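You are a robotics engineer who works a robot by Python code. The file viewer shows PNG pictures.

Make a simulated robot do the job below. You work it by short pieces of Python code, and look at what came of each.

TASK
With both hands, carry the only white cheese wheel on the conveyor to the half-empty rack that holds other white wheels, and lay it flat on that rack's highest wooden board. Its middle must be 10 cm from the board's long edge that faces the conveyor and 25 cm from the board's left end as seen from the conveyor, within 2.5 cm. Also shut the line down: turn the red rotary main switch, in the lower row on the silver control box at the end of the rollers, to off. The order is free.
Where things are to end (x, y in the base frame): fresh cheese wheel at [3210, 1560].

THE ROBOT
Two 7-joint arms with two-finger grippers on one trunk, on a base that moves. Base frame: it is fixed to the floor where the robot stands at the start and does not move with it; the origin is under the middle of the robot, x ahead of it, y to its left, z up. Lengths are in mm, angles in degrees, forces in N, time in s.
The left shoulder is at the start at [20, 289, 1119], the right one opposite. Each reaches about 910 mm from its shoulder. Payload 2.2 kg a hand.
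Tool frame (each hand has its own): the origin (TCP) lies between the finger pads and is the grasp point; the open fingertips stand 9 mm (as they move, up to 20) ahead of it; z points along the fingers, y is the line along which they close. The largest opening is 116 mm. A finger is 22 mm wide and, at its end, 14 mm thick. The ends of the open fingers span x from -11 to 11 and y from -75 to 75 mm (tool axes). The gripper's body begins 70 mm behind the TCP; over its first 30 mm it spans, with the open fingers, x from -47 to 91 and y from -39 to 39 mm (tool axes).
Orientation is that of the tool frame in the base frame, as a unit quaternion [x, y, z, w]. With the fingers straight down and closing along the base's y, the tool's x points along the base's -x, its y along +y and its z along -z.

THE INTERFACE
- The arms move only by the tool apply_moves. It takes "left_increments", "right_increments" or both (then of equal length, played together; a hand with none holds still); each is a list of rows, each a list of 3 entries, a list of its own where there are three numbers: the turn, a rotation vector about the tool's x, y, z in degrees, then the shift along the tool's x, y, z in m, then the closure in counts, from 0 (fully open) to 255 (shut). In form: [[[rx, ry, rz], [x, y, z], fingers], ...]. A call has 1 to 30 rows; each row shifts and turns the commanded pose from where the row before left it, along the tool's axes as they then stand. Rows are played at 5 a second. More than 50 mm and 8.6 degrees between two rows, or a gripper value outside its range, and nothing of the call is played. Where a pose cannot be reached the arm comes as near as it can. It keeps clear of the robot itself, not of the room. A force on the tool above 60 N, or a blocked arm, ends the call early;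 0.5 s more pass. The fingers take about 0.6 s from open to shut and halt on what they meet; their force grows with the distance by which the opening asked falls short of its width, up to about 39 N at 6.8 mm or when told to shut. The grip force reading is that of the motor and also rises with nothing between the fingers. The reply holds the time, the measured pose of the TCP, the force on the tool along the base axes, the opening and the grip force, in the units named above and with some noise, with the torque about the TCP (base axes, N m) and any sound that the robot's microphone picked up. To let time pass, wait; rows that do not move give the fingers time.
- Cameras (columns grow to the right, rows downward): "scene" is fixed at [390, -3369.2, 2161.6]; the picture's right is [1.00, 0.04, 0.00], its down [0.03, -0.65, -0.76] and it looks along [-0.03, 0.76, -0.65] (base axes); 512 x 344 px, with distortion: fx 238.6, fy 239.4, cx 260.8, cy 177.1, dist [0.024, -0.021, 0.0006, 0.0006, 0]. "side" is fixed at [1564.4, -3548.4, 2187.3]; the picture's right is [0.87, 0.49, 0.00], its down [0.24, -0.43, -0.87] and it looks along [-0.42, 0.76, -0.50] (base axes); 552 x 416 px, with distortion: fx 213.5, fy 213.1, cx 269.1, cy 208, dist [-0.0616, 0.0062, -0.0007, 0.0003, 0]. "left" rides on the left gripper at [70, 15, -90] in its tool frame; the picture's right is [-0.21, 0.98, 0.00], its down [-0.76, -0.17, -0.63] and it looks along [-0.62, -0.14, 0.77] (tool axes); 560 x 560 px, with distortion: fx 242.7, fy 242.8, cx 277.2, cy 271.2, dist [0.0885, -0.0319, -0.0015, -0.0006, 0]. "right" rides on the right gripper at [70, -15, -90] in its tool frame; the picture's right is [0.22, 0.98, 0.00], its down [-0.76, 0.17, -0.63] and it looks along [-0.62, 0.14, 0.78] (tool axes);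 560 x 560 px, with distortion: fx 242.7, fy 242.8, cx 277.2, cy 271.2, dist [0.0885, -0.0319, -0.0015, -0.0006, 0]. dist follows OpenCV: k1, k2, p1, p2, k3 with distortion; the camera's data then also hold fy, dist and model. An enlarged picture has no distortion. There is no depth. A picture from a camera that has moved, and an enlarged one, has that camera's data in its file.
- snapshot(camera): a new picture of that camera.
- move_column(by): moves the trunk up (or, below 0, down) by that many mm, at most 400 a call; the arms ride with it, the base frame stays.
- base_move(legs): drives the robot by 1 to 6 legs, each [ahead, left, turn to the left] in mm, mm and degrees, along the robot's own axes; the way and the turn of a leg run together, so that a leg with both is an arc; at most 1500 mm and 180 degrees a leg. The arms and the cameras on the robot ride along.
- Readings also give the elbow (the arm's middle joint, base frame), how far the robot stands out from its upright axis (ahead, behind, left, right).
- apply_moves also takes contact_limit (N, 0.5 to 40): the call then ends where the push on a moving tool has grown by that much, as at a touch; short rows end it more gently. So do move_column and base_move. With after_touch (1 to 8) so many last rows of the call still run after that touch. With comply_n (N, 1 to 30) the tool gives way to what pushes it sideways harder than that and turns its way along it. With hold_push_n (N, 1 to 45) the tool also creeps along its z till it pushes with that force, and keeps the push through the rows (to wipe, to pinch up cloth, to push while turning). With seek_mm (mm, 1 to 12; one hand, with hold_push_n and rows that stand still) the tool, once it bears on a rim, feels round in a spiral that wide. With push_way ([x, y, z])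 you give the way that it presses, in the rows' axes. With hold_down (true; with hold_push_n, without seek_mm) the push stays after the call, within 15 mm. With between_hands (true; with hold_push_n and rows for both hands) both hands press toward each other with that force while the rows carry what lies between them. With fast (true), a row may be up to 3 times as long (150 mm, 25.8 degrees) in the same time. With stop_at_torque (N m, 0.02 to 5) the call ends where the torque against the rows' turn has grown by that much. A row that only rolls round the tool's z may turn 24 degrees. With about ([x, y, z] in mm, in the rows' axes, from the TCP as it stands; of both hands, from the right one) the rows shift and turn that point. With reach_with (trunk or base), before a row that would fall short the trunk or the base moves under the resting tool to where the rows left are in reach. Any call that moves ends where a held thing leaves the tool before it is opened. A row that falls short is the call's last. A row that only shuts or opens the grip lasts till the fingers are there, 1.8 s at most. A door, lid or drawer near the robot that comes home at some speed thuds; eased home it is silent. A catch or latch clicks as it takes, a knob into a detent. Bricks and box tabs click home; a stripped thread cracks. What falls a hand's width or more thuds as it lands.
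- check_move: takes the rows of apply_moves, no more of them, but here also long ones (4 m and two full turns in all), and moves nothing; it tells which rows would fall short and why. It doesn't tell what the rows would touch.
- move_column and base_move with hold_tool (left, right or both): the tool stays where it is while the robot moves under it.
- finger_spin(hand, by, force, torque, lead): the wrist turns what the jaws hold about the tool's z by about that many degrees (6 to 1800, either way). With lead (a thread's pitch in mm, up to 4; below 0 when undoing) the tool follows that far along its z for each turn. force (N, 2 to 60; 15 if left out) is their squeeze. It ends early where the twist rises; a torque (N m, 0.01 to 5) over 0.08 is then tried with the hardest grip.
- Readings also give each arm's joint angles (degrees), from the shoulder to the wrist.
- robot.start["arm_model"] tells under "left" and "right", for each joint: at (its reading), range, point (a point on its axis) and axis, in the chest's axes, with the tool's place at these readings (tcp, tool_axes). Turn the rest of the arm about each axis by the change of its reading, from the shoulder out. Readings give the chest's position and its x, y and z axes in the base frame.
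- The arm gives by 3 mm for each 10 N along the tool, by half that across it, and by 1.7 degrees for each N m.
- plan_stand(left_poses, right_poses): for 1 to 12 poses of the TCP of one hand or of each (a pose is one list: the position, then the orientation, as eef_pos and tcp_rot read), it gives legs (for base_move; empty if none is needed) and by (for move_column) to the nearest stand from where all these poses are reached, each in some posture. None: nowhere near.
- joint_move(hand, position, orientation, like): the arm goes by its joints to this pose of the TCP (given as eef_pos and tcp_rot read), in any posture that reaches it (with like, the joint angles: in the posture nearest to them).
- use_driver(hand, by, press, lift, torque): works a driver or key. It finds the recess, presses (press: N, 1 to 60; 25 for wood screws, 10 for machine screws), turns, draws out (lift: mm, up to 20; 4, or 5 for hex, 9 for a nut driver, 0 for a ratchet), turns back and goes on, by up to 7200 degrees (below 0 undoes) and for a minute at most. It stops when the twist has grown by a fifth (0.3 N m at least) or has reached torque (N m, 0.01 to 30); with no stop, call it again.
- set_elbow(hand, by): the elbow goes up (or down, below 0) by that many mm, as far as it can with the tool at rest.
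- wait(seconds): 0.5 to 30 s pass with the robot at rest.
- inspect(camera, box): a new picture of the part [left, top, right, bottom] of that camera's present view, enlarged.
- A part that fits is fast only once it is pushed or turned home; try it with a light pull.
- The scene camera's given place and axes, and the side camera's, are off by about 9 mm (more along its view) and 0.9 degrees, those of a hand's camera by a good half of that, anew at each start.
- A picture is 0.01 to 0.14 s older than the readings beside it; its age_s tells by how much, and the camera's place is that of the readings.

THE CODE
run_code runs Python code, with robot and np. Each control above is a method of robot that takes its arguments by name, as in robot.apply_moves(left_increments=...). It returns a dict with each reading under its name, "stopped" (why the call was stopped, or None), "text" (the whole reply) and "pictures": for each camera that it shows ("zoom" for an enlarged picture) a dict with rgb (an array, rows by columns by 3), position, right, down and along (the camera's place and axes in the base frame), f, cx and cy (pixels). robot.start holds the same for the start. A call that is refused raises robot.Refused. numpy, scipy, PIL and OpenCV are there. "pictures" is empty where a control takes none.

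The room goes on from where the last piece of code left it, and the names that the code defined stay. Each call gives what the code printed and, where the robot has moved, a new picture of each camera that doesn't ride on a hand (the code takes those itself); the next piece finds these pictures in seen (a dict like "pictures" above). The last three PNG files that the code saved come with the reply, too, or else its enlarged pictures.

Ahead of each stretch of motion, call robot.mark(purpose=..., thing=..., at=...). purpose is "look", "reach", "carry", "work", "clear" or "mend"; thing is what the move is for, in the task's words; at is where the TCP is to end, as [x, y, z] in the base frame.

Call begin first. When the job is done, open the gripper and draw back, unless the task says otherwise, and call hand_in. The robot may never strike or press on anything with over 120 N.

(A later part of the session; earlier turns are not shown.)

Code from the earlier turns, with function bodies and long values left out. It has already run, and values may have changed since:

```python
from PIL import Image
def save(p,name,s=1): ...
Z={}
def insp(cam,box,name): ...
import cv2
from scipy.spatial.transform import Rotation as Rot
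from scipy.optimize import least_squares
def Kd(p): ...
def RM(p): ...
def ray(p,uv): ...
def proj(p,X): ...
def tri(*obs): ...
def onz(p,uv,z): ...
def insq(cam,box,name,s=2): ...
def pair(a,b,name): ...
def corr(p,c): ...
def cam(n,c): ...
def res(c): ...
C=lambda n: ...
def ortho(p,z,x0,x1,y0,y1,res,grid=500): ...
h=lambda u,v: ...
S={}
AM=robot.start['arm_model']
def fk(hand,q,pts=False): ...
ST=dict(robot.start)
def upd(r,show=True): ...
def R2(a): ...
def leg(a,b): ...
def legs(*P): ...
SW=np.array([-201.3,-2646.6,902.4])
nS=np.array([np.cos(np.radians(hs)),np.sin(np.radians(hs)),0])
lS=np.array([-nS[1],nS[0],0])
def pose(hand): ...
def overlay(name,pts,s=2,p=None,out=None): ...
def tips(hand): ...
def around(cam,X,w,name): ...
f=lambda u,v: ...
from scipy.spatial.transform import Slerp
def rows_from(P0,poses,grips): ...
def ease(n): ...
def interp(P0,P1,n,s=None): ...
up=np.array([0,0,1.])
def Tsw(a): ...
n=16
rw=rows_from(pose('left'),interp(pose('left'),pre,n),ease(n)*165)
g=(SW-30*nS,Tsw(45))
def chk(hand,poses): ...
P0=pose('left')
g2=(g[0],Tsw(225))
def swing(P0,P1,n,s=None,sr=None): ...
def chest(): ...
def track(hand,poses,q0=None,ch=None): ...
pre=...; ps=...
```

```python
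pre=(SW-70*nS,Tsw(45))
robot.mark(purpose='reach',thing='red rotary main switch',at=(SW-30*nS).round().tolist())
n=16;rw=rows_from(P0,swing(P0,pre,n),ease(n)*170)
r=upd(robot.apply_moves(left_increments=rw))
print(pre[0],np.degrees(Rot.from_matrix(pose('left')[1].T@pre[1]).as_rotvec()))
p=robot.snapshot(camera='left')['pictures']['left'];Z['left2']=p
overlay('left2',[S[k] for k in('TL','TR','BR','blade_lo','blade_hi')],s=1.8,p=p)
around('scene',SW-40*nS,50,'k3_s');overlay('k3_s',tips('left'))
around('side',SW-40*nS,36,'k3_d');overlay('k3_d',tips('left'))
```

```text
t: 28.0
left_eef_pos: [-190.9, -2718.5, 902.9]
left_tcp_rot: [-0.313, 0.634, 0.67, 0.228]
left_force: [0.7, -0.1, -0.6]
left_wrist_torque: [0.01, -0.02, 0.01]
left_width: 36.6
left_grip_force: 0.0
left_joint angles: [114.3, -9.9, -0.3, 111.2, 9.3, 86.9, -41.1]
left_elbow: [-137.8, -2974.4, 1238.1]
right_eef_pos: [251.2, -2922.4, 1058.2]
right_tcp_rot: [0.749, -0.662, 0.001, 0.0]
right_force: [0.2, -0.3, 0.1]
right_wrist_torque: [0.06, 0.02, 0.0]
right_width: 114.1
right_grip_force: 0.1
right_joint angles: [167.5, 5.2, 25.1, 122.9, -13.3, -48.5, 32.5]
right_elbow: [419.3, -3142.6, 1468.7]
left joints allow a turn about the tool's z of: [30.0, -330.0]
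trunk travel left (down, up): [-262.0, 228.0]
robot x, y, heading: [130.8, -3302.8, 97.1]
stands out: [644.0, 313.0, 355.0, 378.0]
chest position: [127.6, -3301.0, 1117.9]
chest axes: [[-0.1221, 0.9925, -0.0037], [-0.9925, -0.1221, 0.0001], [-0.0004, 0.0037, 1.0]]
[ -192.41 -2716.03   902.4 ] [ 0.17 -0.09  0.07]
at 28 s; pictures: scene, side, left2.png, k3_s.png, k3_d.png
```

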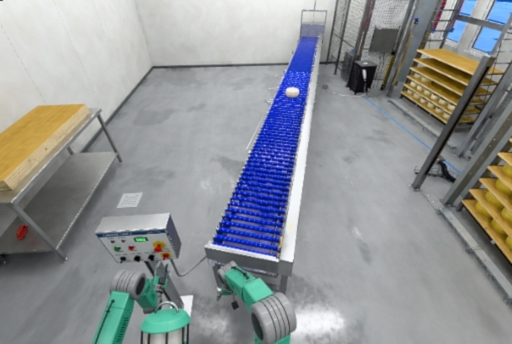

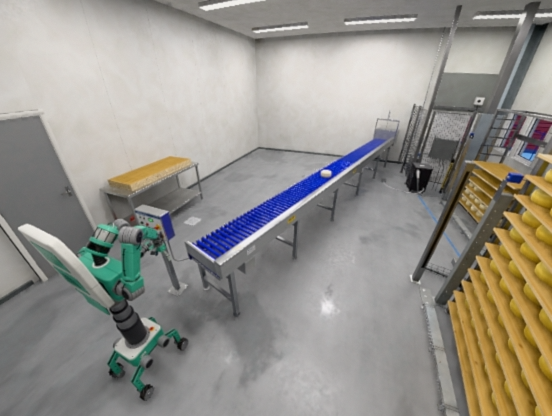

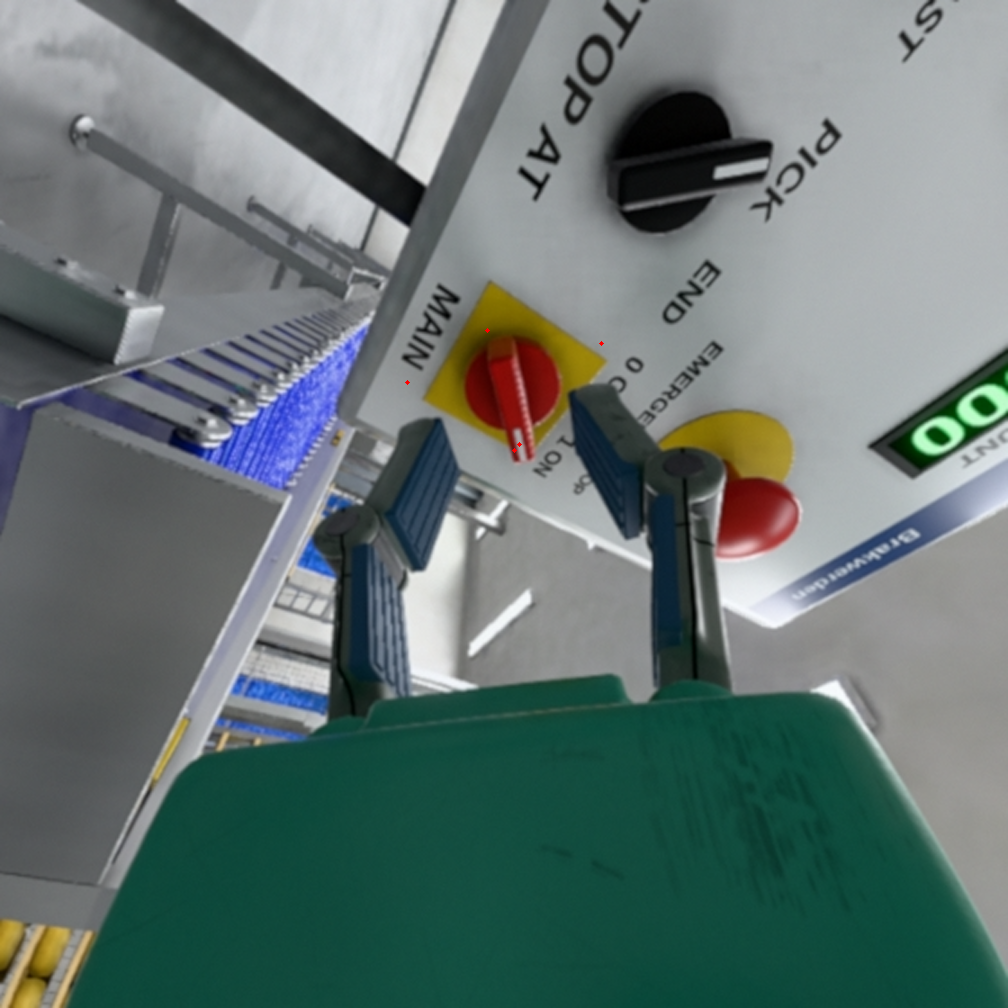

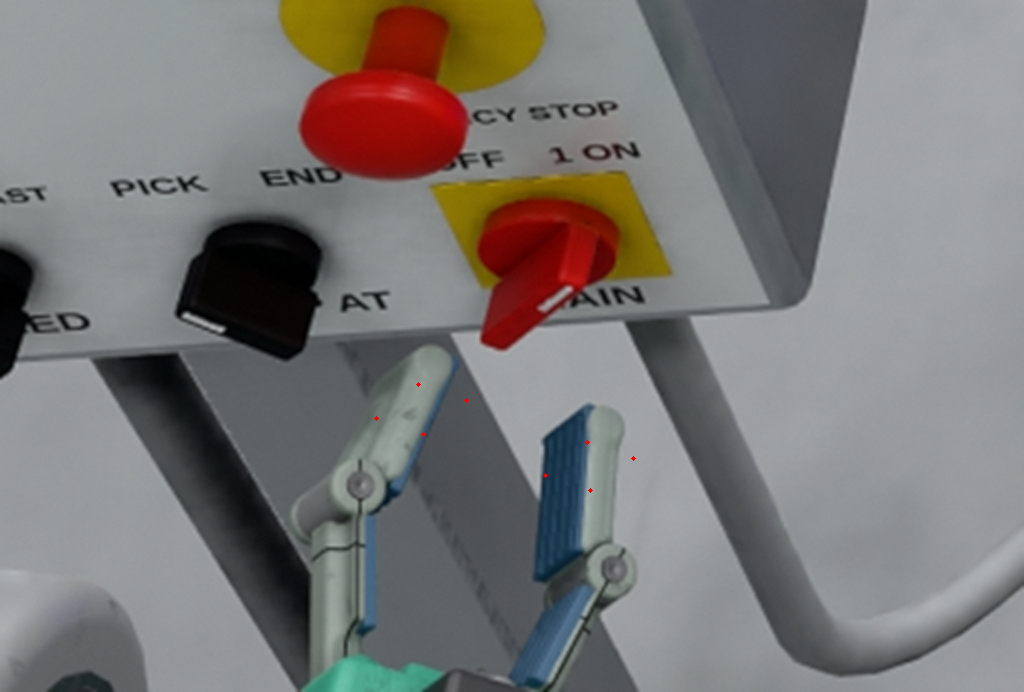

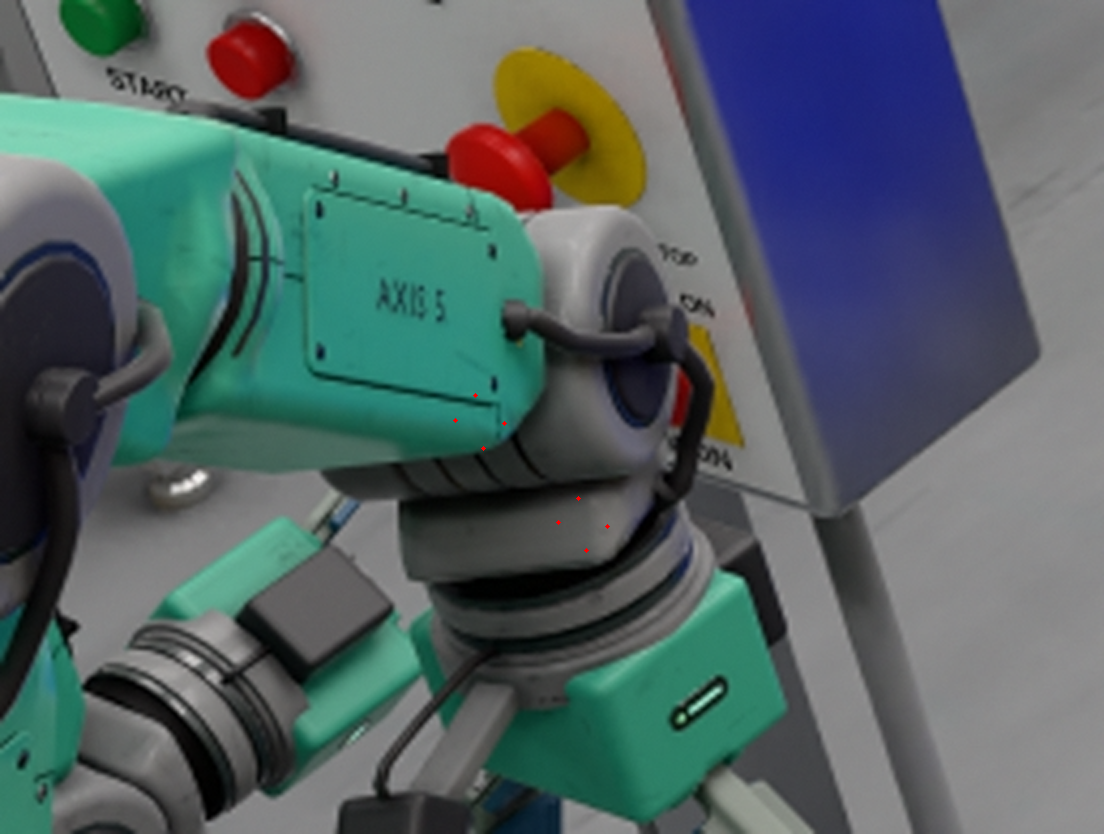

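```python
insq('left',[190,140,380,330],'sw_l2')
```

```text
at 28 s; pictures: sw_l2.png
```

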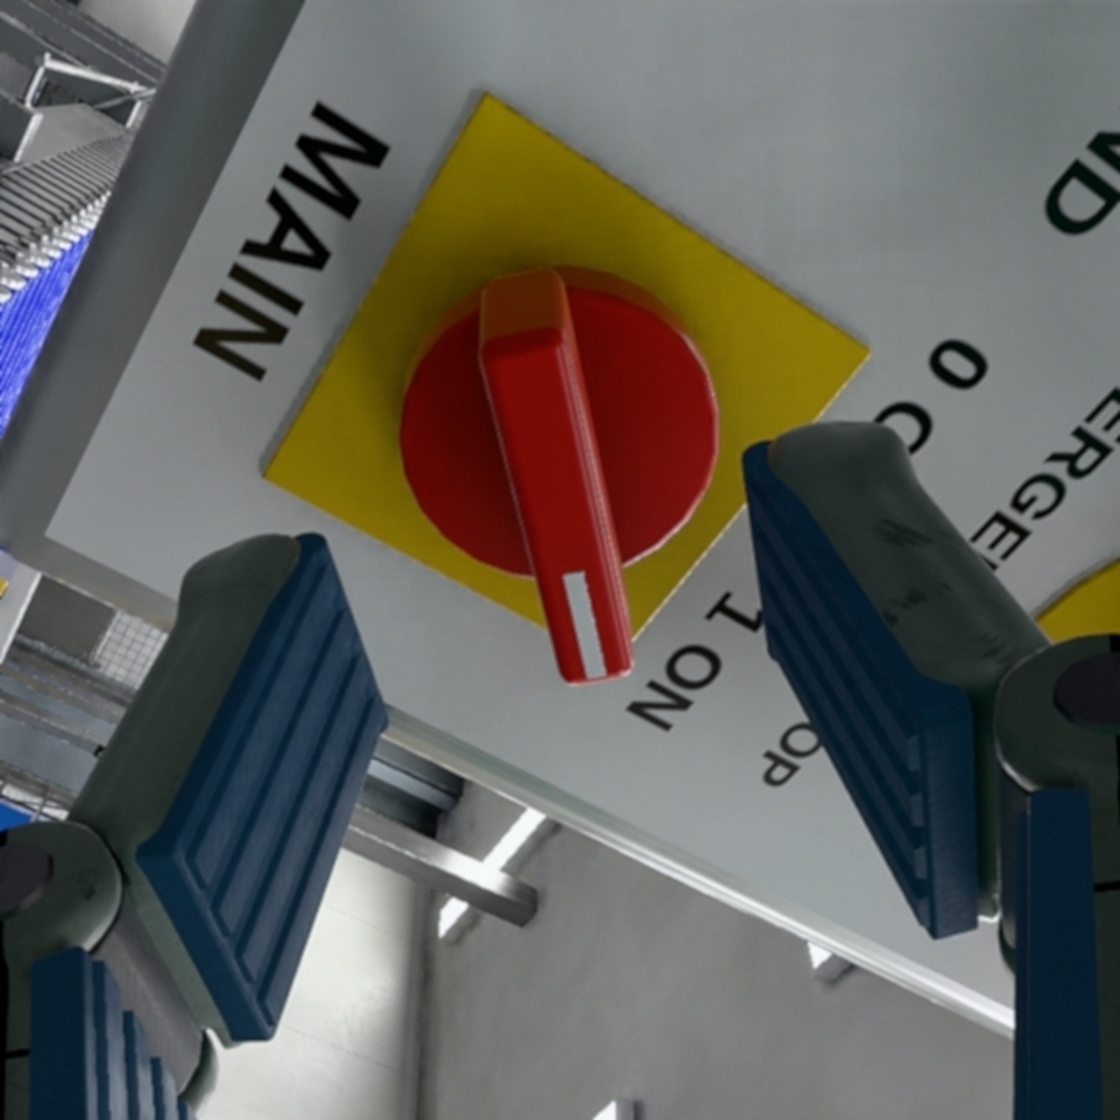

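```python
def toolcam(hand):
    p=robot.start['pictures'][hand];X=np.array(robot.start[hand+'_eef_pos']);T=Rot.from_quat(robot.start[hand+'_tcp_rot']).as_matrix()
    return T.T@(p['position']-X),RM(p)@T
TC={}
for hd,sg in(('left',1),('right',-1)):
    c,M=toolcam(hd);print(c,M.round(4).tolist())
    al=np.array([-0.617,-0.1367*sg,0.7749]);rt=np.array([-0.2154*sg,0.9765,0]);al/=np.linalg.norm(al);rt-=al*(al@rt);rt/=np.linalg.norm(rt)
    TC[hd]=(np.array([70,15*sg,-90.]),np.array([rt,np.cross(al,rt),al]))
def tool_of(p,hd):
    c,M=TC[hd];T=RM(p).T@M;return np.array(p['position'])-T@c,T
def hcorr(p,hd,e):
    X,T=tool_of(p,hd);return corr(p,np.r_[T@e[:3],T@e[3:6]])
print(tool_of(Z['sw_l2'],'left')[0],tool_of(Z['left2'],'left')[0],pose('left')[0])
sc=lambda uv,s:(np.array(uv)+.5)/s-.5
def res2(v):
    e=v[:6];c=v[6:9];a=v[9]/2;zt,pl,hw,w=v[10:14];r=[]
    cor={'BL':c+a*lS-a*up,'TL':c+a*lS+a*up,'BR':c-a*lS-a*up,'TR':c-a*lS+a*up}
    p=hcorr(Z['sw_l2'],'left',e)
    for k,uv in dict(BL=(485,93),TL=(870,351),BR=(263,475)).items(): r+=list((proj(p,cor[k])[0]-sc(uv,2))/1)
    X,T=tool_of(Z['sw_l2'],'left')
    for P,uv in (((hw,-w,zt),(323,535)),((-hw,-w,zt),(389,723)),((hw,-w,zt-pl),(176,850)),((-hw,-w,zt-pl),(272,1037)),((hw,w,zt),(743,449)),((-hw,w,zt),(768,652)),((hw,w,zt-pl),(917,692)),((-hw,w,zt-pl),(935,938))):
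        r+=list((proj(p,X+T@np.array(P))[0]-sc(uv,2))/2)
    p=hcorr(Z['sw_l1'],'left',e)
    for k,uv in dict(BR=(159,286),BL=(621,216),TL=(715,618),TR=(188,686)).items(): r+=list((proj(p,cor[k]+v[14:17])[0]-sc(uv,1.5))/1.5)
    r+=list(e/np.array([.35]*3+[3]*3))+list((c-SW)/4)+[(v[9]-54)/.5,(zt-19)/1.5,(pl-38)/5,(hw-11)/.5,(w-18.3)/.5]+list(v[14:17]/1.2)
    return np.array(r)
s=least_squares(res2,np.r_[np.zeros(6),SW,54,19,38,11,18.3,0,0,0]);print(s.x,s.fun)
EH={'left':s.x[:6]};SW2=s.x[6:9]
X,T=tool_of(Z['sw_l2'],'left');print('switch in tool',T.T@(SW2-X))
p=hcorr(Z['sw_l2'],'left',EH['left']);p1=hcorr(Z['sw_l1'],'left',EH['left'])
m=tri((p,sc((585,625),2)),(p1,sc((302,361),1.5)));print(m,T.T@(m[0]-X))
```

```text
[ 70.88  14.   -88.26] [[-0.2145, 0.9767, 0.0007], [-0.7561, -0.1657, -0.6332], [-0.6182, -0.1364, 0.774]]
[ 69.83 -14.84 -91.27] [[0.2142, 0.9767, -0.0024], [-0.7566, 0.1645, -0.6327], [-0.6177, 0.1373, 0.7743]]
[ -190.79 -2718.44   902.87] [ -190.79 -2718.44   902.87] [ -190.9 -2718.5   902.9]
[   -0.23     1.38     0.34    -4.6     -3.48    -7.44  -194.03 -2651.65   908.22    52.81    14.87    40.81    10.22    21.69    -0.74    -2.33    -2.15] [ 0.46 -1.27 -0.11 -0.1  -0.65  1.41 -9.31 -0.73 -8.88 -1.26  7.49 -3.19  7.84  1.87 10.45 -4.91 10.38 -4.73 -8.67  6.38 -7.96  3.41 -1.15  2.27 -0.49  1.08
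  1.63 -2.34 -0.3  -0.05 -0.65  3.95  0.98 -1.53 -1.16 -2.48  1.82 -1.26  1.45 -2.37 -2.75  0.56 -1.56  6.79 -0.62 -1.94 -1.79]
switch in tool [-7.46 -0.15 66.67]
(array([ -182.34, -2679.65,   916.37]), [0.0, 0.0]) [-18.94  -0.04  37.42]
at 28 s; pictures: none, as the robot has not moved
```

```python
def res2(v):
    e=v[:6];c=v[6:9];a=v[9]/2;zt,pl,hw,w=v[10:14];w2,hw2=v[17:19];r=[]
    cor={'BL':c+a*lS-a*up,'TL':c+a*lS+a*up,'BR':c-a*lS-a*up,'TR':c-a*lS+a*up}
    p=hcorr(Z['sw_l2'],'left',e)
    for k,uv in dict(BL=(485,93),TL=(870,351),BR=(263,475)).items(): r+=list((proj(p,cor[k])[0]-sc(uv,2))/1)
    X,T=tool_of(Z['sw_l2'],'left')
    for P,uv in (((hw,-w,zt),(323,535)),((-hw,-w,zt),(389,723)),((hw2,-w2,zt-pl),(176,850)),((-hw2,-w2,zt-pl),(272,1037)),((hw,w,zt),(743,449)),((-hw,w,zt),(768,652)),((hw2,w2,zt-pl),(917,692)),((-hw2,w2,zt-pl),(935,938))):
        r+=list((proj(p,X+T@np.array(P))[0]-sc(uv,2))/2)
    p=hcorr(Z['sw_l1'],'left',e)
    for k,uv in dict(BR=(159,286),BL=(621,216),TL=(715,618),TR=(188,686)).items(): r+=list((proj(p,cor[k]+v[14:17])[0]-sc(uv,1.5))/1.5)
    r+=list(e/np.array([.35]*3+[3]*3))+list((c-SW)/4)+[(v[9]-54)/.5,(zt-19)/1.5,(pl-38)/5,(hw-11)/1,(w-18.3)/1.5]+list(v[14:17]/1.2)
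    return np.array(r)
s=least_squares(res2,np.r_[np.zeros(6),SW,54,19,38,11,18.3,0,0,0,20,11]);print(s.x,s.fun)
print(np.sqrt(np.diag(np.linalg.inv(s.jac.T@s.jac))))
EH={'left':s.x[:6]};SW2=s.x[6:9]
X,T=tool_of(Z['sw_l2'],'left');print('switch in tool',T.T@(SW2-X))
p=hcorr(Z['sw_l2'],'left',EH['left']);p1=hcorr(Z['sw_l1'],'left',EH['left'])
m=tri((p,sc((585,625),2)),(p1,sc((302,361),1.5)));print(m,T.T@(m[0]-X))
zt,pl,hw,w=s.x[10:14];w2,hw2=s.x[17:19]
pads=[X+T@np.array(P) for P in[(sx*hw,sy*w,zt) for sx in(-1,1) for sy in(-1,1)]+[(sx*hw2,sy*w2,zt-pl) for sx in(-1,1) for sy in(-1,1)]]
overlay('k3_s',pads+[SW2+27*a*lS+27*b*up for a in(-1,1) for b in(-1,1)])
```

```text
[    0.08    -0.21     0.44     2.3     -2.01    -5.53  -195.39 -2649.22   907.59    53.62    19.05    38.99    10.95    18.95     0.25    -0.44    -0.68
    25.87    11.05] [ 0.2  -0.22 -0.18 -0.51 -0.19  0.71  0.03 -0.04  0.29 -0.21 -1.2  -3.36  0.46  0.12 -0.33  0.15  0.65  0.12  0.52  3.34 -0.2  -0.37 -0.33  0.32 -0.57 -0.13
  0.43 -0.56  0.41  0.53  0.22 -0.59  1.25  0.77 -0.67 -1.84  1.48 -0.65  1.3  -0.76  0.04  0.2  -0.05  0.44  0.21 -0.37 -0.57]
[0.15 0.25 0.15 1.11 0.4  1.43 0.7  1.06 0.54 0.36 1.21 0.71 0.26 0.33 0.73 1.05 1.11 0.4  0.25]
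switch in tool [-6.28  0.13 69.25]
(array([ -182.77, -2675.55,   916.37]), [0.3, 0.3]) [-18.99  -0.12  41.54]
at 28 s; pictures: k3_s.png
```

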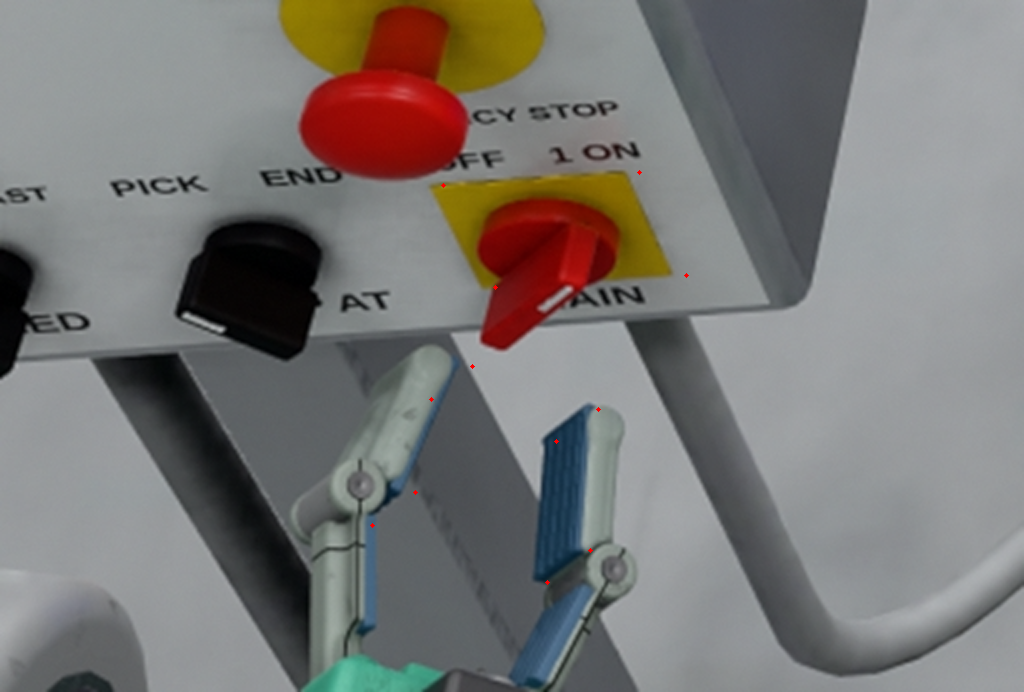

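```python
d=np.array([-6.0,0.1,36.7])/1000
fr=np.diff(np.r_[0,ease(5)])
rw=[[[0,0,0],(d*k).tolist(),gq] for k,gq in zip(fr,(174,180,186,192,200))]+[[[0,0,0],[0,0,0],255]]
r=upd(robot.apply_moves(left_increments=rw))
insq('left',[160,140,400,380],'sw_l3',1.5)
around('scene',SW-20*nS,50,'k4_s');
```

```text
t: 31.1
left_eef_pos: [-191.3, -2680.1, 907.3]
left_tcp_rot: [-0.312, 0.636, 0.668, 0.229]
left_force: [0.0, 4.2, -4.4]
left_wrist_torque: [0.0, 0.0, -0.02]
left_width: 8.8
left_grip_force: 39.1
left_joint angles: [114.1, -9.8, -0.8, 104.9, 8.9, 80.5, -41.7]
left_elbow: [-140.6, -2973.5, 1238.8]
right_eef_pos: [250.9, -2921.6, 1058.3]
right_tcp_rot: [0.749, -0.663, 0.001, 0.0]
right_force: [0.1, 0.5, -0.4]
right_wrist_torque: [-0.01, -0.01, 0.0]
right_width: 114.1
right_grip_force: 0.1
right_joint angles: [167.6, 5.2, 25.1, 123.0, -13.2, -48.5, 32.5]
right_elbow: [419.4, -3142.1, 1467.6]
left joints allow a turn about the tool's z of: [30.0, -330.0]
trunk travel left (down, up): [-262.0, 228.0]
robot x, y, heading: [130.8, -3302.8, 97.1]
stands out: [681.0, 313.0, 355.0, 378.0]
chest position: [128.2, -3298.8, 1117.3]
chest axes: [[-0.1219, 0.9925, -0.0052], [-0.9925, -0.1219, 0.0], [-0.0006, 0.0052, 1.0]]
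at 31 s; pictures: scene, side, sw_l3.png, k4_s.png
```

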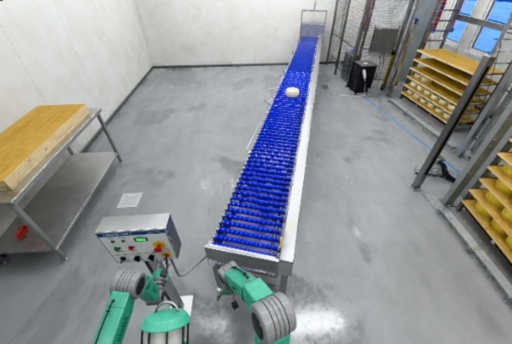

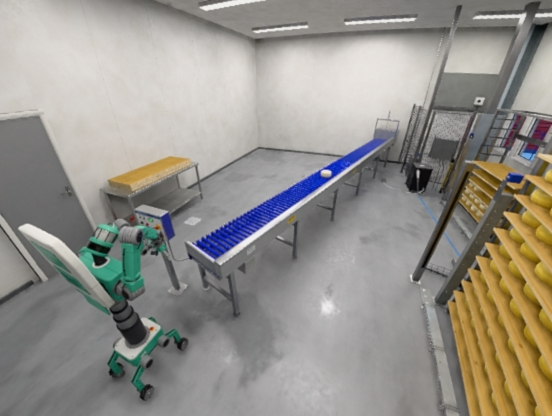

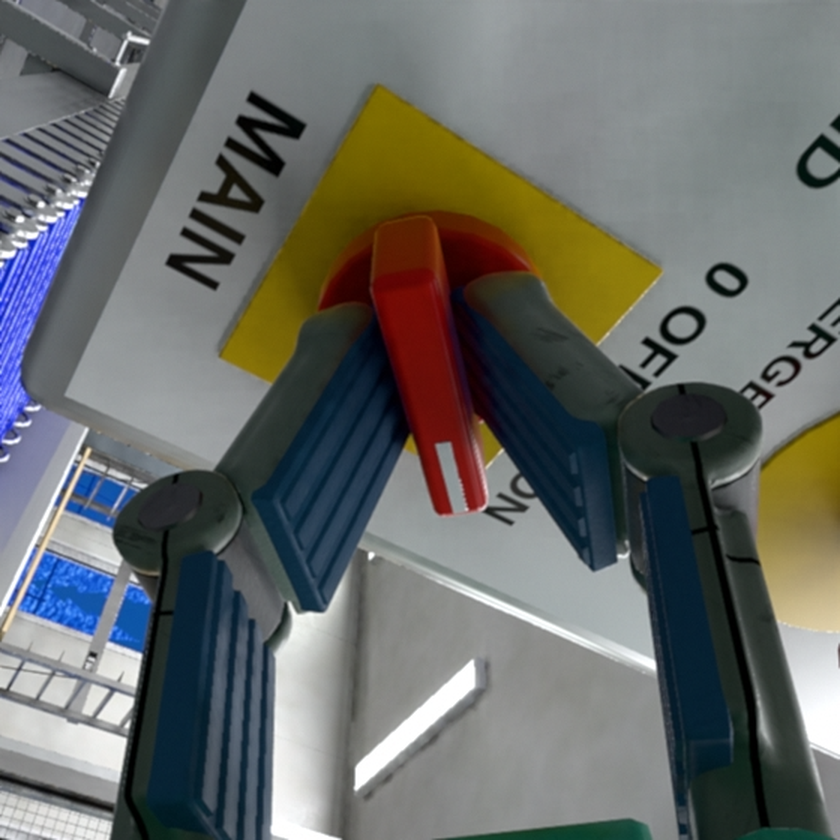

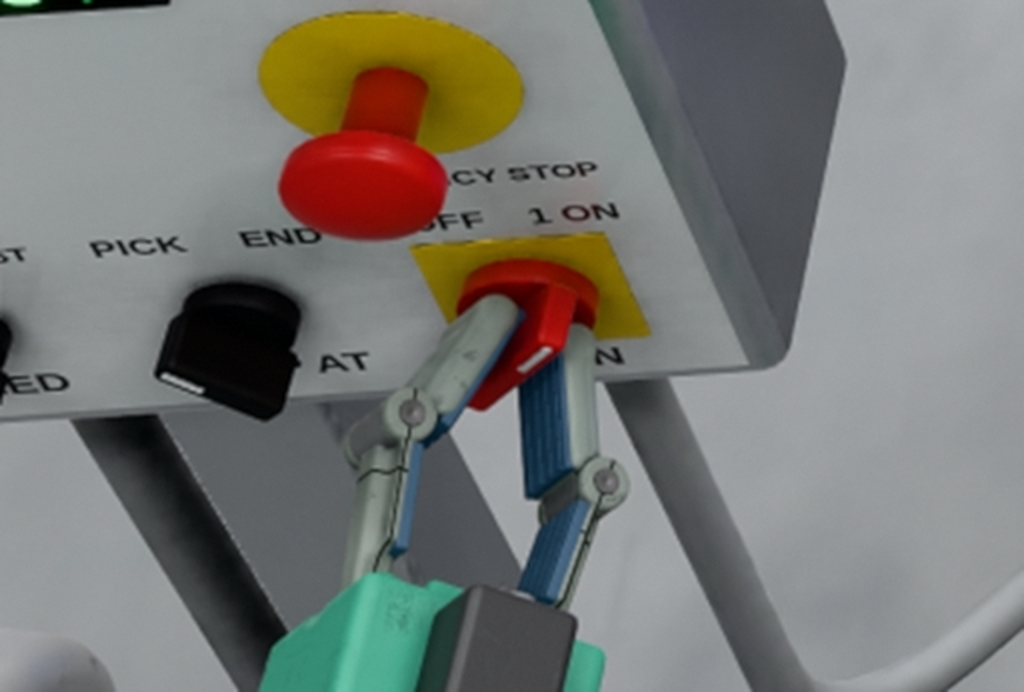

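```python
robot.mark(purpose='work',thing='red rotary main switch',at=pose('left')[0].round().tolist())
fr=np.diff(np.r_[0,ease(12)])
rw=[[[0,0,-90*k],[0,0,0],255] for k in fr]
print(robot.check_move(left_increments=rw)['text'])
r=upd(robot.apply_moves(left_increments=rw,stop_at_torque=0.9))
print('off by',np.degrees(Rot.from_matrix(pose('left')[1].T@Tsw(-45)).as_rotvec()))
insq('left',[160,140,400,380],'sw_l4',1.5)
insq('scene',[110,215,190,275],'k5_s');
```

```text
every row is in reach
t: 33.8
left_eef_pos: [-190.9, -2680.0, 907.3]
left_tcp_rot: [0.671, -0.228, -0.311, -0.633]
left_force: [2.9, 2.8, -4.0]
left_wrist_torque: [0.13, 0.32, 0.04]
left_width: 8.8
left_grip_force: 38.9
left_joint angles: [108.1, 18.4, 24.9, 104.8, -8.1, 80.8, 16.7]
left_elbow: [-303.2, -2992.1, 1198.0]
right_eef_pos: [250.3, -2920.7, 1059.4]
right_tcp_rot: [0.749, -0.663, 0.001, 0.0]
right_force: [-0.1, 0.0, -0.5]
right_wrist_torque: [-0.03, -0.01, -0.04]
right_width: 114.1
right_grip_force: 0.0
right_joint angles: [167.6, 5.2, 25.1, 123.0, -13.2, -48.4, 32.5]
right_elbow: [419.4, -3142.1, 1467.6]
left joints allow a turn about the tool's z of: [120.0, -240.0]
trunk travel left (down, up): [-262.0, 228.0]
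robot x, y, heading: [130.8, -3302.8, 97.1]
stands out: [681.0, 313.0, 465.0, 379.0]
chest position: [128.4, -3299.2, 1117.4]
chest axes: [[-0.122, 0.9925, -0.0048], [-0.9925, -0.122, 0.0001], [-0.0005, 0.0047, 1.0]]
heard: click
off by [ 0.26 -0.13  0.07]
at 34 s; pictures: scene, side, sw_l4.png, k5_s.png
```

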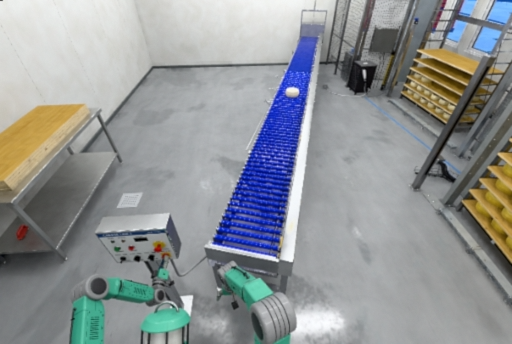

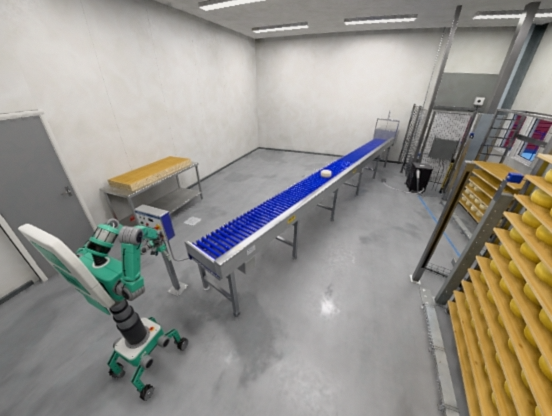

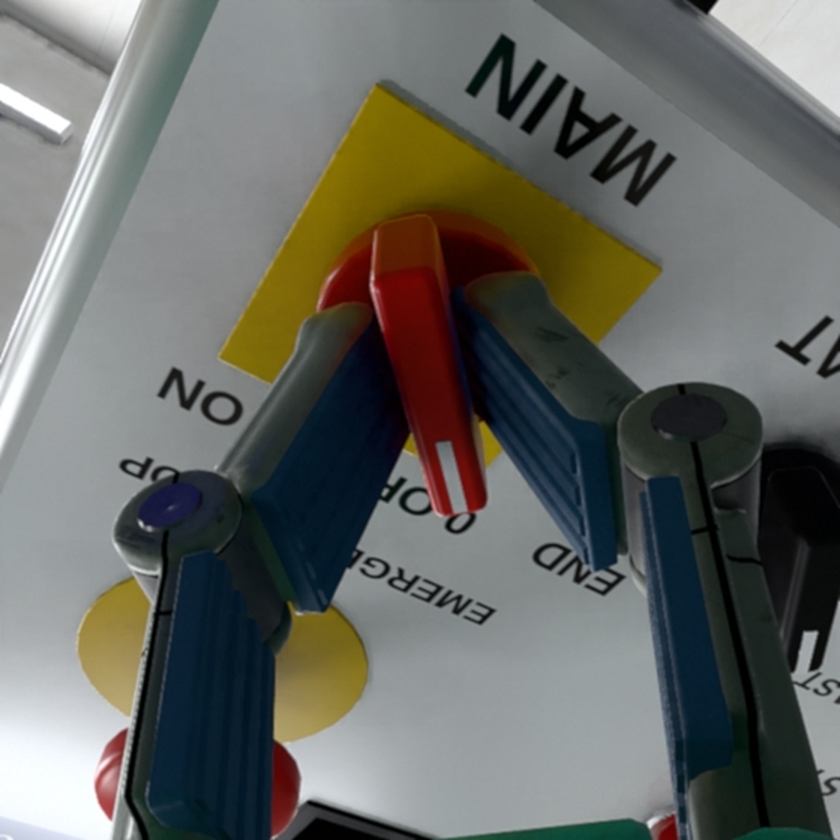

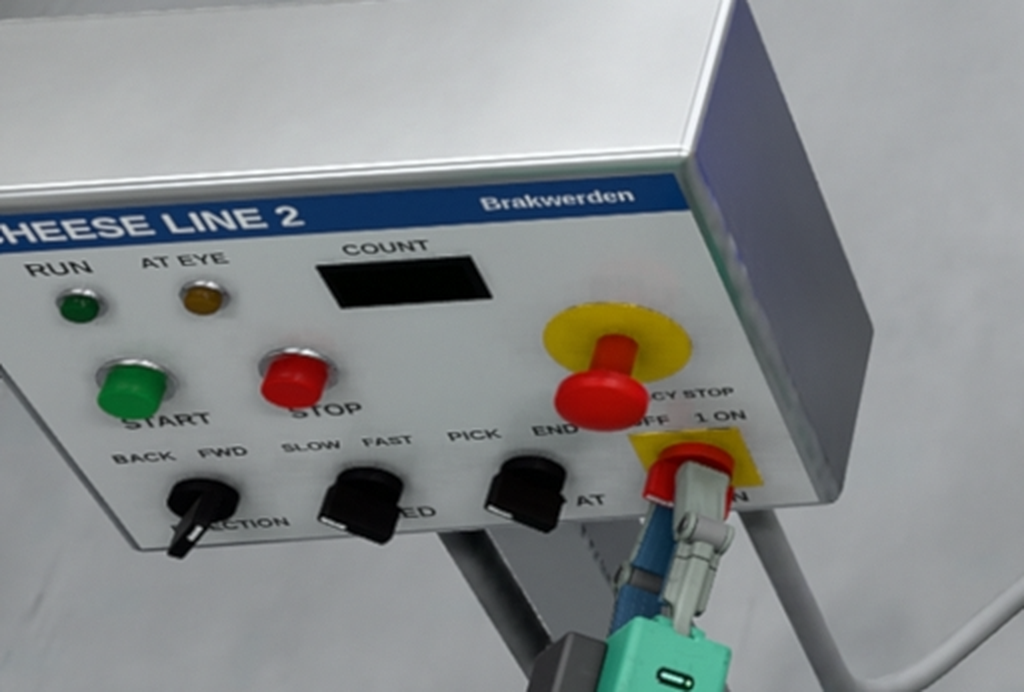

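```python
def mask_wheel(p,seed):
    im=np.asarray(p['rgb']).astype(float);m=((im[...,0]-im[...,2])>-45)&(im[...,0]>70)
    m=cv2.morphologyEx(m.astype(np.uint8),cv2.MORPH_OPEN,np.ones((7,7),np.uint8))
    n,lab=cv2.connectedComponents(m);m=(lab==lab[seed[1],seed[0]]).astype(np.uint8)
    return max(cv2.findContours(m,cv2.RETR_EXTERNAL,cv2.CHAIN_APPROX_NONE)[0],key=len)[:,0].astype(float)
def wheel_pts(c,R,H,b,e):
    an=np.linspace(0,2*np.pi,90,endpoint=False);prof=[]
    for t in np.linspace(-1,1,9): prof.append((R-b*t*t,t*(H/2-e)))
    for a in np.linspace(.3,np.pi/2,5):
        for sg in(-1,1): prof.append((R-b-e+e*np.cos(a),sg*(H/2-e+e*np.sin(a))))
    return np.array([[c[0]+r*np.cos(a),c[1]+r*np.sin(a),c[2]+z] for r,z in prof for a in an])
dirs=np.stack([np.cos(np.linspace(0,2*np.pi,48,endpoint=False)),np.sin(np.linspace(0,2*np.pi,48,endpoint=False))])
cs={n:mask_wheel(Z[n],sd) for n,sd in(('wheel_s',(258,185)),('wheel_d',(257,220)))}
def rw_(v):
    P=wheel_pts(v[:3],*v[3:]);return np.concatenate([(proj(C(n),P)@dirs).max(0)-(cs[n]@dirs).max(0)-.1 for n in cs])
s=least_squares(rw_,[655,0,810,93,78,3,10],diff_step=None,x_scale=1);WH=s.x;print(WH,np.abs(s.fun).max(),s.fun.std())
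def rframe(h=None):
    a=np.radians(ST['robot x, y, heading'][2] if h is None else h);return np.array([np.cos(a),np.sin(a),0]),np.array([-np.sin(a),np.cos(a),0])
PSI,TH=12,20
def hold(hand,c,rad,h=None,extra=0):
    f_,l_=rframe(h);sg=1 if hand=='left' else -1;ps,th=np.radians(PSI),np.radians(TH)
    p=np.sin(ps)*f_-sg*np.cos(ps)*l_;z=np.sin(th)*p-np.cos(th)*up;x=-(np.cos(th)*p+np.sin(th)*up)
    return np.array(c)-rad*p+sg*extra*l_,np.stack([x,np.cross(z,x),z],1)
def rel(a,l,z):
    f_,l_=rframe();return np.r_[ST['robot x, y, heading'][:2],0]+a*f_+l*l_+z*up
P0=pose('left');back=(P0[0]-45*nS,P0[1]);trav=hold('left',rel(490,0,1010),84,extra=90)
ps=interp(P0,back,3)+swing(back,trav,18)
cont=[hold('left',rel(690,0,900),84,extra=35),hold('left',rel(690,0,800),84),hold('left',rel(690,0,1060),84),hold('left',rel(725,0,1000),84)]
print(chk('left',ps+cont));print(track('left',ps+cont))
Pr=pose('right');pr=swing(Pr,hold('right',rel(690,0,880),84,extra=35),14)+[hold('right',rel(690,0,800),84),hold('right',rel(690,0,1060),84),hold('right',rel(725,0,1000),84)]
print(chk('right',pr));print(track('right',pr)[-5:])
```

```text
[656.72   1.55 822.58  91.27  76.22   4.12  11.18] 1.1560663330511374 0.3518215125391869
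every row is in reach
[[108.15  18.66  24.8  106.58  -7.98  82.18  16.55   0.13]
 [108.57  19.16  24.45 110.19  -8.29  85.21  16.23   0.  ]
 [108.8   19.47  24.2  112.6   -8.52  87.28  16.01   0.  ]
 [110.91  19.12  23.31 114.36  -7.23  85.1   13.71   0.  ]
 [113.81  18.54  22.11 116.56  -5.54  81.92  10.68   0.  ]
 [117.41  17.65  20.63 118.97  -3.59  77.66   7.11   0.  ]
 [121.59  16.39  18.94 121.35  -1.61  72.22   3.17   0.01]
 [126.2   14.72  17.09 123.48   0.12  65.56  -0.92   0.01]
 [131.04  12.68  15.17 125.15   1.23  57.71  -4.97   0.01]
 [135.83  10.47  13.33 126.21   1.3   48.85  -8.79   0.01]
 [140.28   8.45  11.78 126.58  -0.04  39.29 -12.24   0.01]
 [144.12   7.12  10.8  126.24  -2.89  29.43 -15.32   0.01]
 [147.14   6.95  10.66 125.26  -6.99  19.56 -18.23   0.02]
 [149.23   8.13  11.52 123.75 -11.71   9.84 -21.23   0.02]
 [150.35  10.47  13.36 121.86 -16.31   0.38 -24.57   0.01]
 [150.55  13.47  15.99 119.76 -20.15  -8.69 -28.39   0.01]
 [150.    16.54  19.05 117.62 -22.89 -17.06 -32.6    0.01]
 [148.98  19.21  22.12 115.56 -24.55 -24.45 -36.95   0.01]
 [147.78  21.25  24.88 113.72 -25.37 -30.63 -41.06   0.  ]
 [146.64  22.67  27.13 112.19 -25.66 -35.47 -44.59   0.  ]
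 [145.73  23.57  28.77 111.05 -25.7  -38.93 -47.28   0.  ]
 [109.33   7.69  38.    56.62 -23.87 -53.39 -58.96   0.  ]
 [ 97.85   2.08  37.52  48.62 -24.52 -48.18 -59.79   0.01]
 [119.44   2.93  41.2   47.32 -20.34 -69.92 -54.97   0.01]
 [108.23  -1.71  40.78  31.56 -20.81 -72.75 -59.84   0.04]]
every row is in reach
[[106.85  11.87  45.77  60.55 -36.06 -53.2  -49.83   0.01]
 [104.29  10.96  47.26  56.07 -36.08 -54.56 -54.5    0.01]
 [ 95.17   5.15  46.87  48.58 -36.68 -50.47 -55.31   0.  ]
 [116.44   5.89  51.24  47.28 -31.4  -71.97 -51.07   0.01]
 [106.21   0.3   50.98  31.45 -31.76 -74.21 -57.37   0.04]]
at 34 s; pictures: scene, side
```

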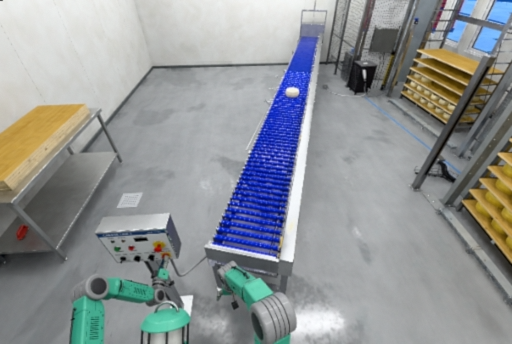

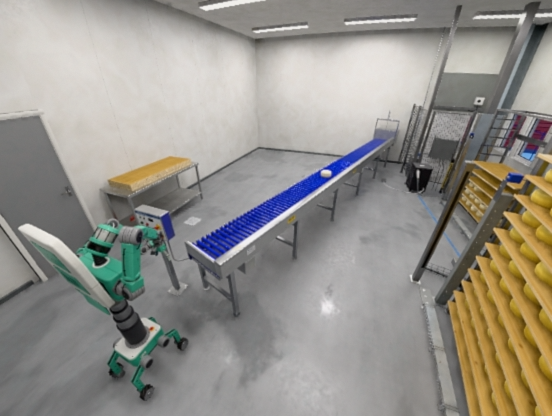

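```python
def bez(P,s):
    P=[np.array(p,float) for p in P]
    while len(P)>1: P=[a+(b-a)*s for a,b in zip(P,P[1:])]
    return P[0]
n=24
def trap(n,k=3):
    v=np.ones(n);r_=(np.arange(k)+1)/(k+1);v[:k]=r_;v[-k:]=r_[::-1];return np.cumsum(v)/v.sum()
so=np.r_[np.zeros(3),trap(n-3,2)]
ori=swing(P0,trav,n,s=so)
t=np.arange(1,n+1)/n;sp=1-(1-t)**1.7
ps=[(bez([P0[0],P0[0]-130*nS,trav[0]],k),o[1]) for k,o in zip(sp,ori)]
gr=np.r_[[185]*3,185*(1-trap(n-3,2))]
rw=[[[0,0,0],[0,0,0],185]]+rows_from(P0,ps,gr)
print(max(np.linalg.norm(x[0]) for x in rw),[round((SW2-p[0])@nS) for p in ps])
ck=robot.check_move(left_increments=rw)['text'];print(ck)
if ck.startswith('every row'):
    robot.mark(purpose='clear',thing='red rotary main switch',at=trav[0].round().tolist())
    r=upd(robot.apply_moves(left_increments=rw))
    insq('scene',[110,215,190,275],'k5_s')
    p=robot.snapshot(camera='left')['pictures']['left'];Z['left3']=p;save(p,'left3.png',1.5)
```

```text
7.114972042812256 [49, 65, 81, 95, 108, 121, 132, 142, 152, 160, 168, 175, 182, 188, 193, 198, 202, 205, 209, 211, 213, 215, 216, 217]
every row is in reach
t: 41.1
left_eef_pos: [-99.1, -2856.5, 1010.0]
left_tcp_rot: [-0.163, 0.971, 0.029, 0.174]
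left_force: [-0.1, -1.0, 0.1]
left_wrist_torque: [0.03, 0.02, -0.03]
left_width: 112.9
left_grip_force: 0.0
left_joint angles: [146.9, 23.0, 27.7, 111.9, -23.8, -38.1, -48.7]
left_elbow: [-312.9, -3125.1, 1387.4]
right_eef_pos: [250.4, -2922.7, 1059.1]
right_tcp_rot: [0.749, -0.663, 0.001, 0.0]
right_force: [-0.2, -0.2, 0.8]
right_wrist_torque: [0.03, 0.02, -0.02]
right_width: 114.1
right_grip_force: 0.0
right_joint angles: [167.4, 5.2, 25.0, 122.8, -13.3, -48.5, 32.5]
right_elbow: [417.9, -3142.0, 1468.4]
left joints allow a turn about the tool's z of: [150.0, -210.0]
trunk travel left (down, up): [-262.0, 228.0]
robot x, y, heading: [130.8, -3302.8, 97.1]
stands out: [547.0, 313.0, 494.0, 377.0]
chest position: [126.4, -3300.0, 1117.3]
chest axes: [[-0.122, 0.9925, -0.0033], [-0.9925, -0.122, -0.0006], [-0.001, 0.0032, 1.0]]
at 41 s; pictures: scene, side, k5_s.png, left3.png
```

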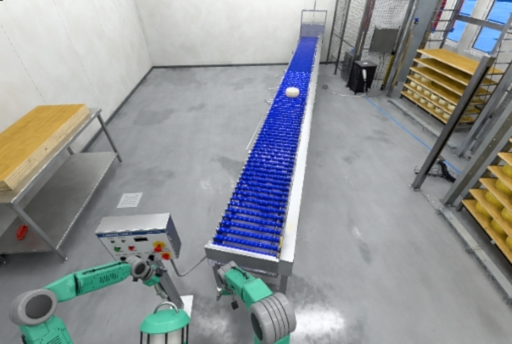

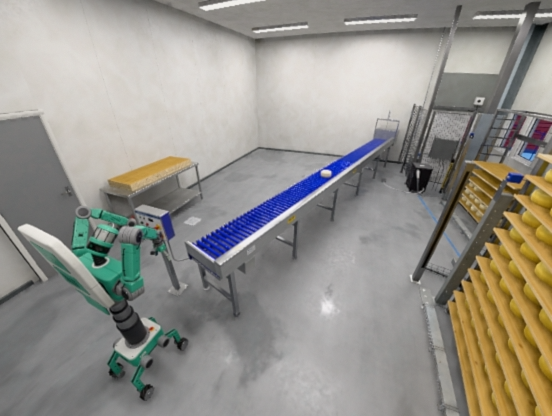

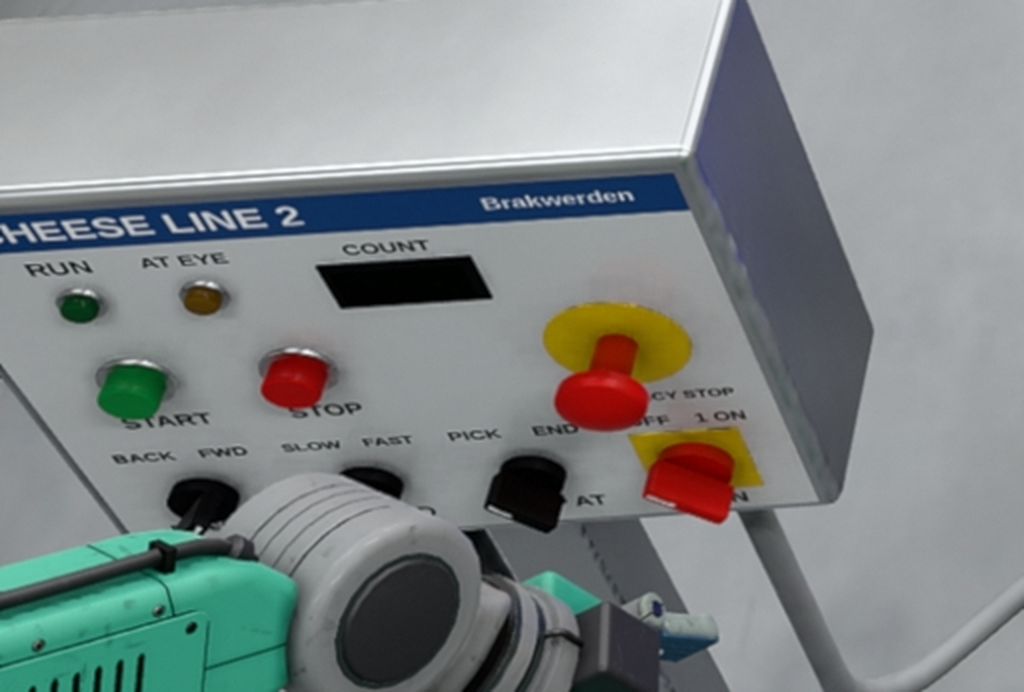

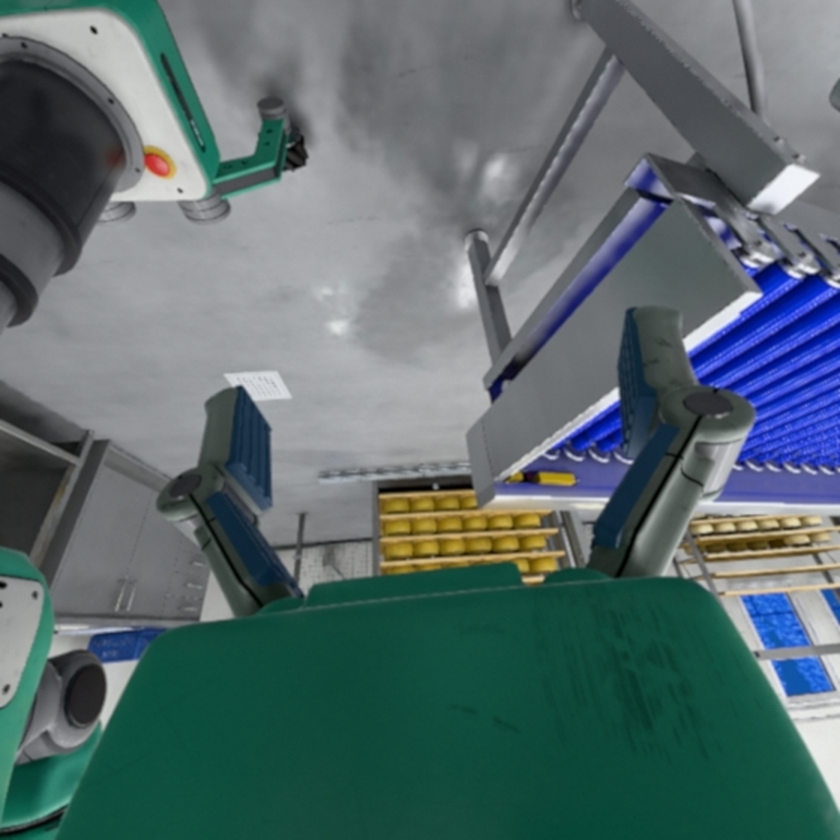

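```python
im=ortho(hcorr(Z['left3'],'left',EH['left']),0,-500,3500,-5000,-1000,5)
Image.fromarray(im).save('m3.png')
hw_=170.6
fW,lW=rframe(hw_);standW=np.r_[WH[:2],0]-690*fW;print(standW)
```

```text
[1337.45 -111.14    0.  ]
at 41 s; pictures: m3.png
```

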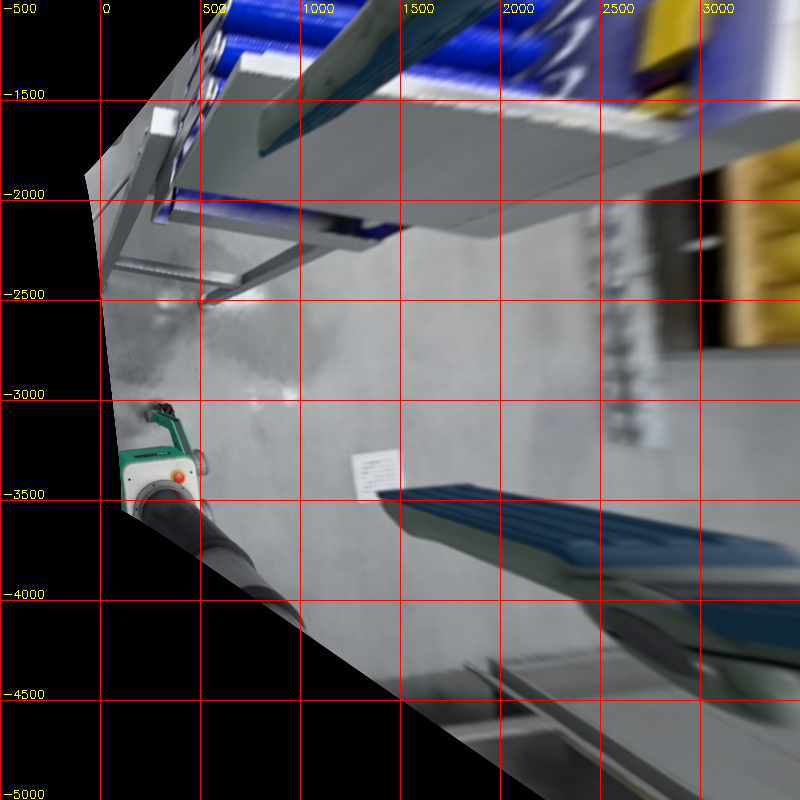

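```python
lg=legs((1230,-2880,97.1),(1380,-1420,97.1),(standW[0],standW[1],hw_));print(lg)
robot.mark(purpose='reach',thing='white cheese wheel',at=[657,2,815])
r=upd(robot.base_move(legs=lg))
for c in ('left','right'):
    p=robot.snapshot(camera=c)['pictures'][c]; Z[c+'4']=p; save(p,c+'4.png',1.5)
around('side',pose('left')[0],70,'k6_d');overlay('k6_d',tips('right')+tips('left'))
```

```text
[[283.7, -1143.0, 0.0], [1430.3, -329.3, 0.0], [1043.5, -939.1, 73.5]]
t: 60.6
left_eef_pos: [849.1, -210.4, 1010.0]
left_tcp_rot: [0.715, -0.677, -0.126, -0.119]
left_force: [0.0, 0.2, 0.1]
left_wrist_torque: [-0.01, 0.0, -0.02]
left_width: 112.9
left_grip_force: 0.1
left_joint angles: [147.0, 22.7, 27.6, 112.0, -23.8, -38.1, -48.6]
left_elbow: [1050.7, -487.8, 1389.7]
right_eef_pos: [1006.5, 107.8, 1058.8]
right_tcp_rot: [0.997, -0.076, 0.001, 0.001]
right_force: [-0.2, -0.3, 1.2]
right_wrist_torque: [-0.02, -0.01, 0.0]
right_width: 114.1
right_grip_force: 0.0
right_joint angles: [167.5, 5.2, 25.0, 122.9, -13.2, -48.5, 32.5]
right_elbow: [1261.1, 210.0, 1469.8]
trunk travel left (down, up): [-262.0, 228.0]
robot x, y, heading: [1337.3, -114.4, 171.3]
stands out: [547.0, 303.0, 491.0, 379.0]
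chest position: [1337.5, -112.6, 1117.6]
chest axes: [[-0.9881, 0.1539, -0.0034], [-0.1539, -0.9881, 0.0008], [-0.0032, 0.0013, 1.0]]
cut short: leg 3
at 61 s; pictures: scene, side, left4.png, right4.png, k6_d.png
```

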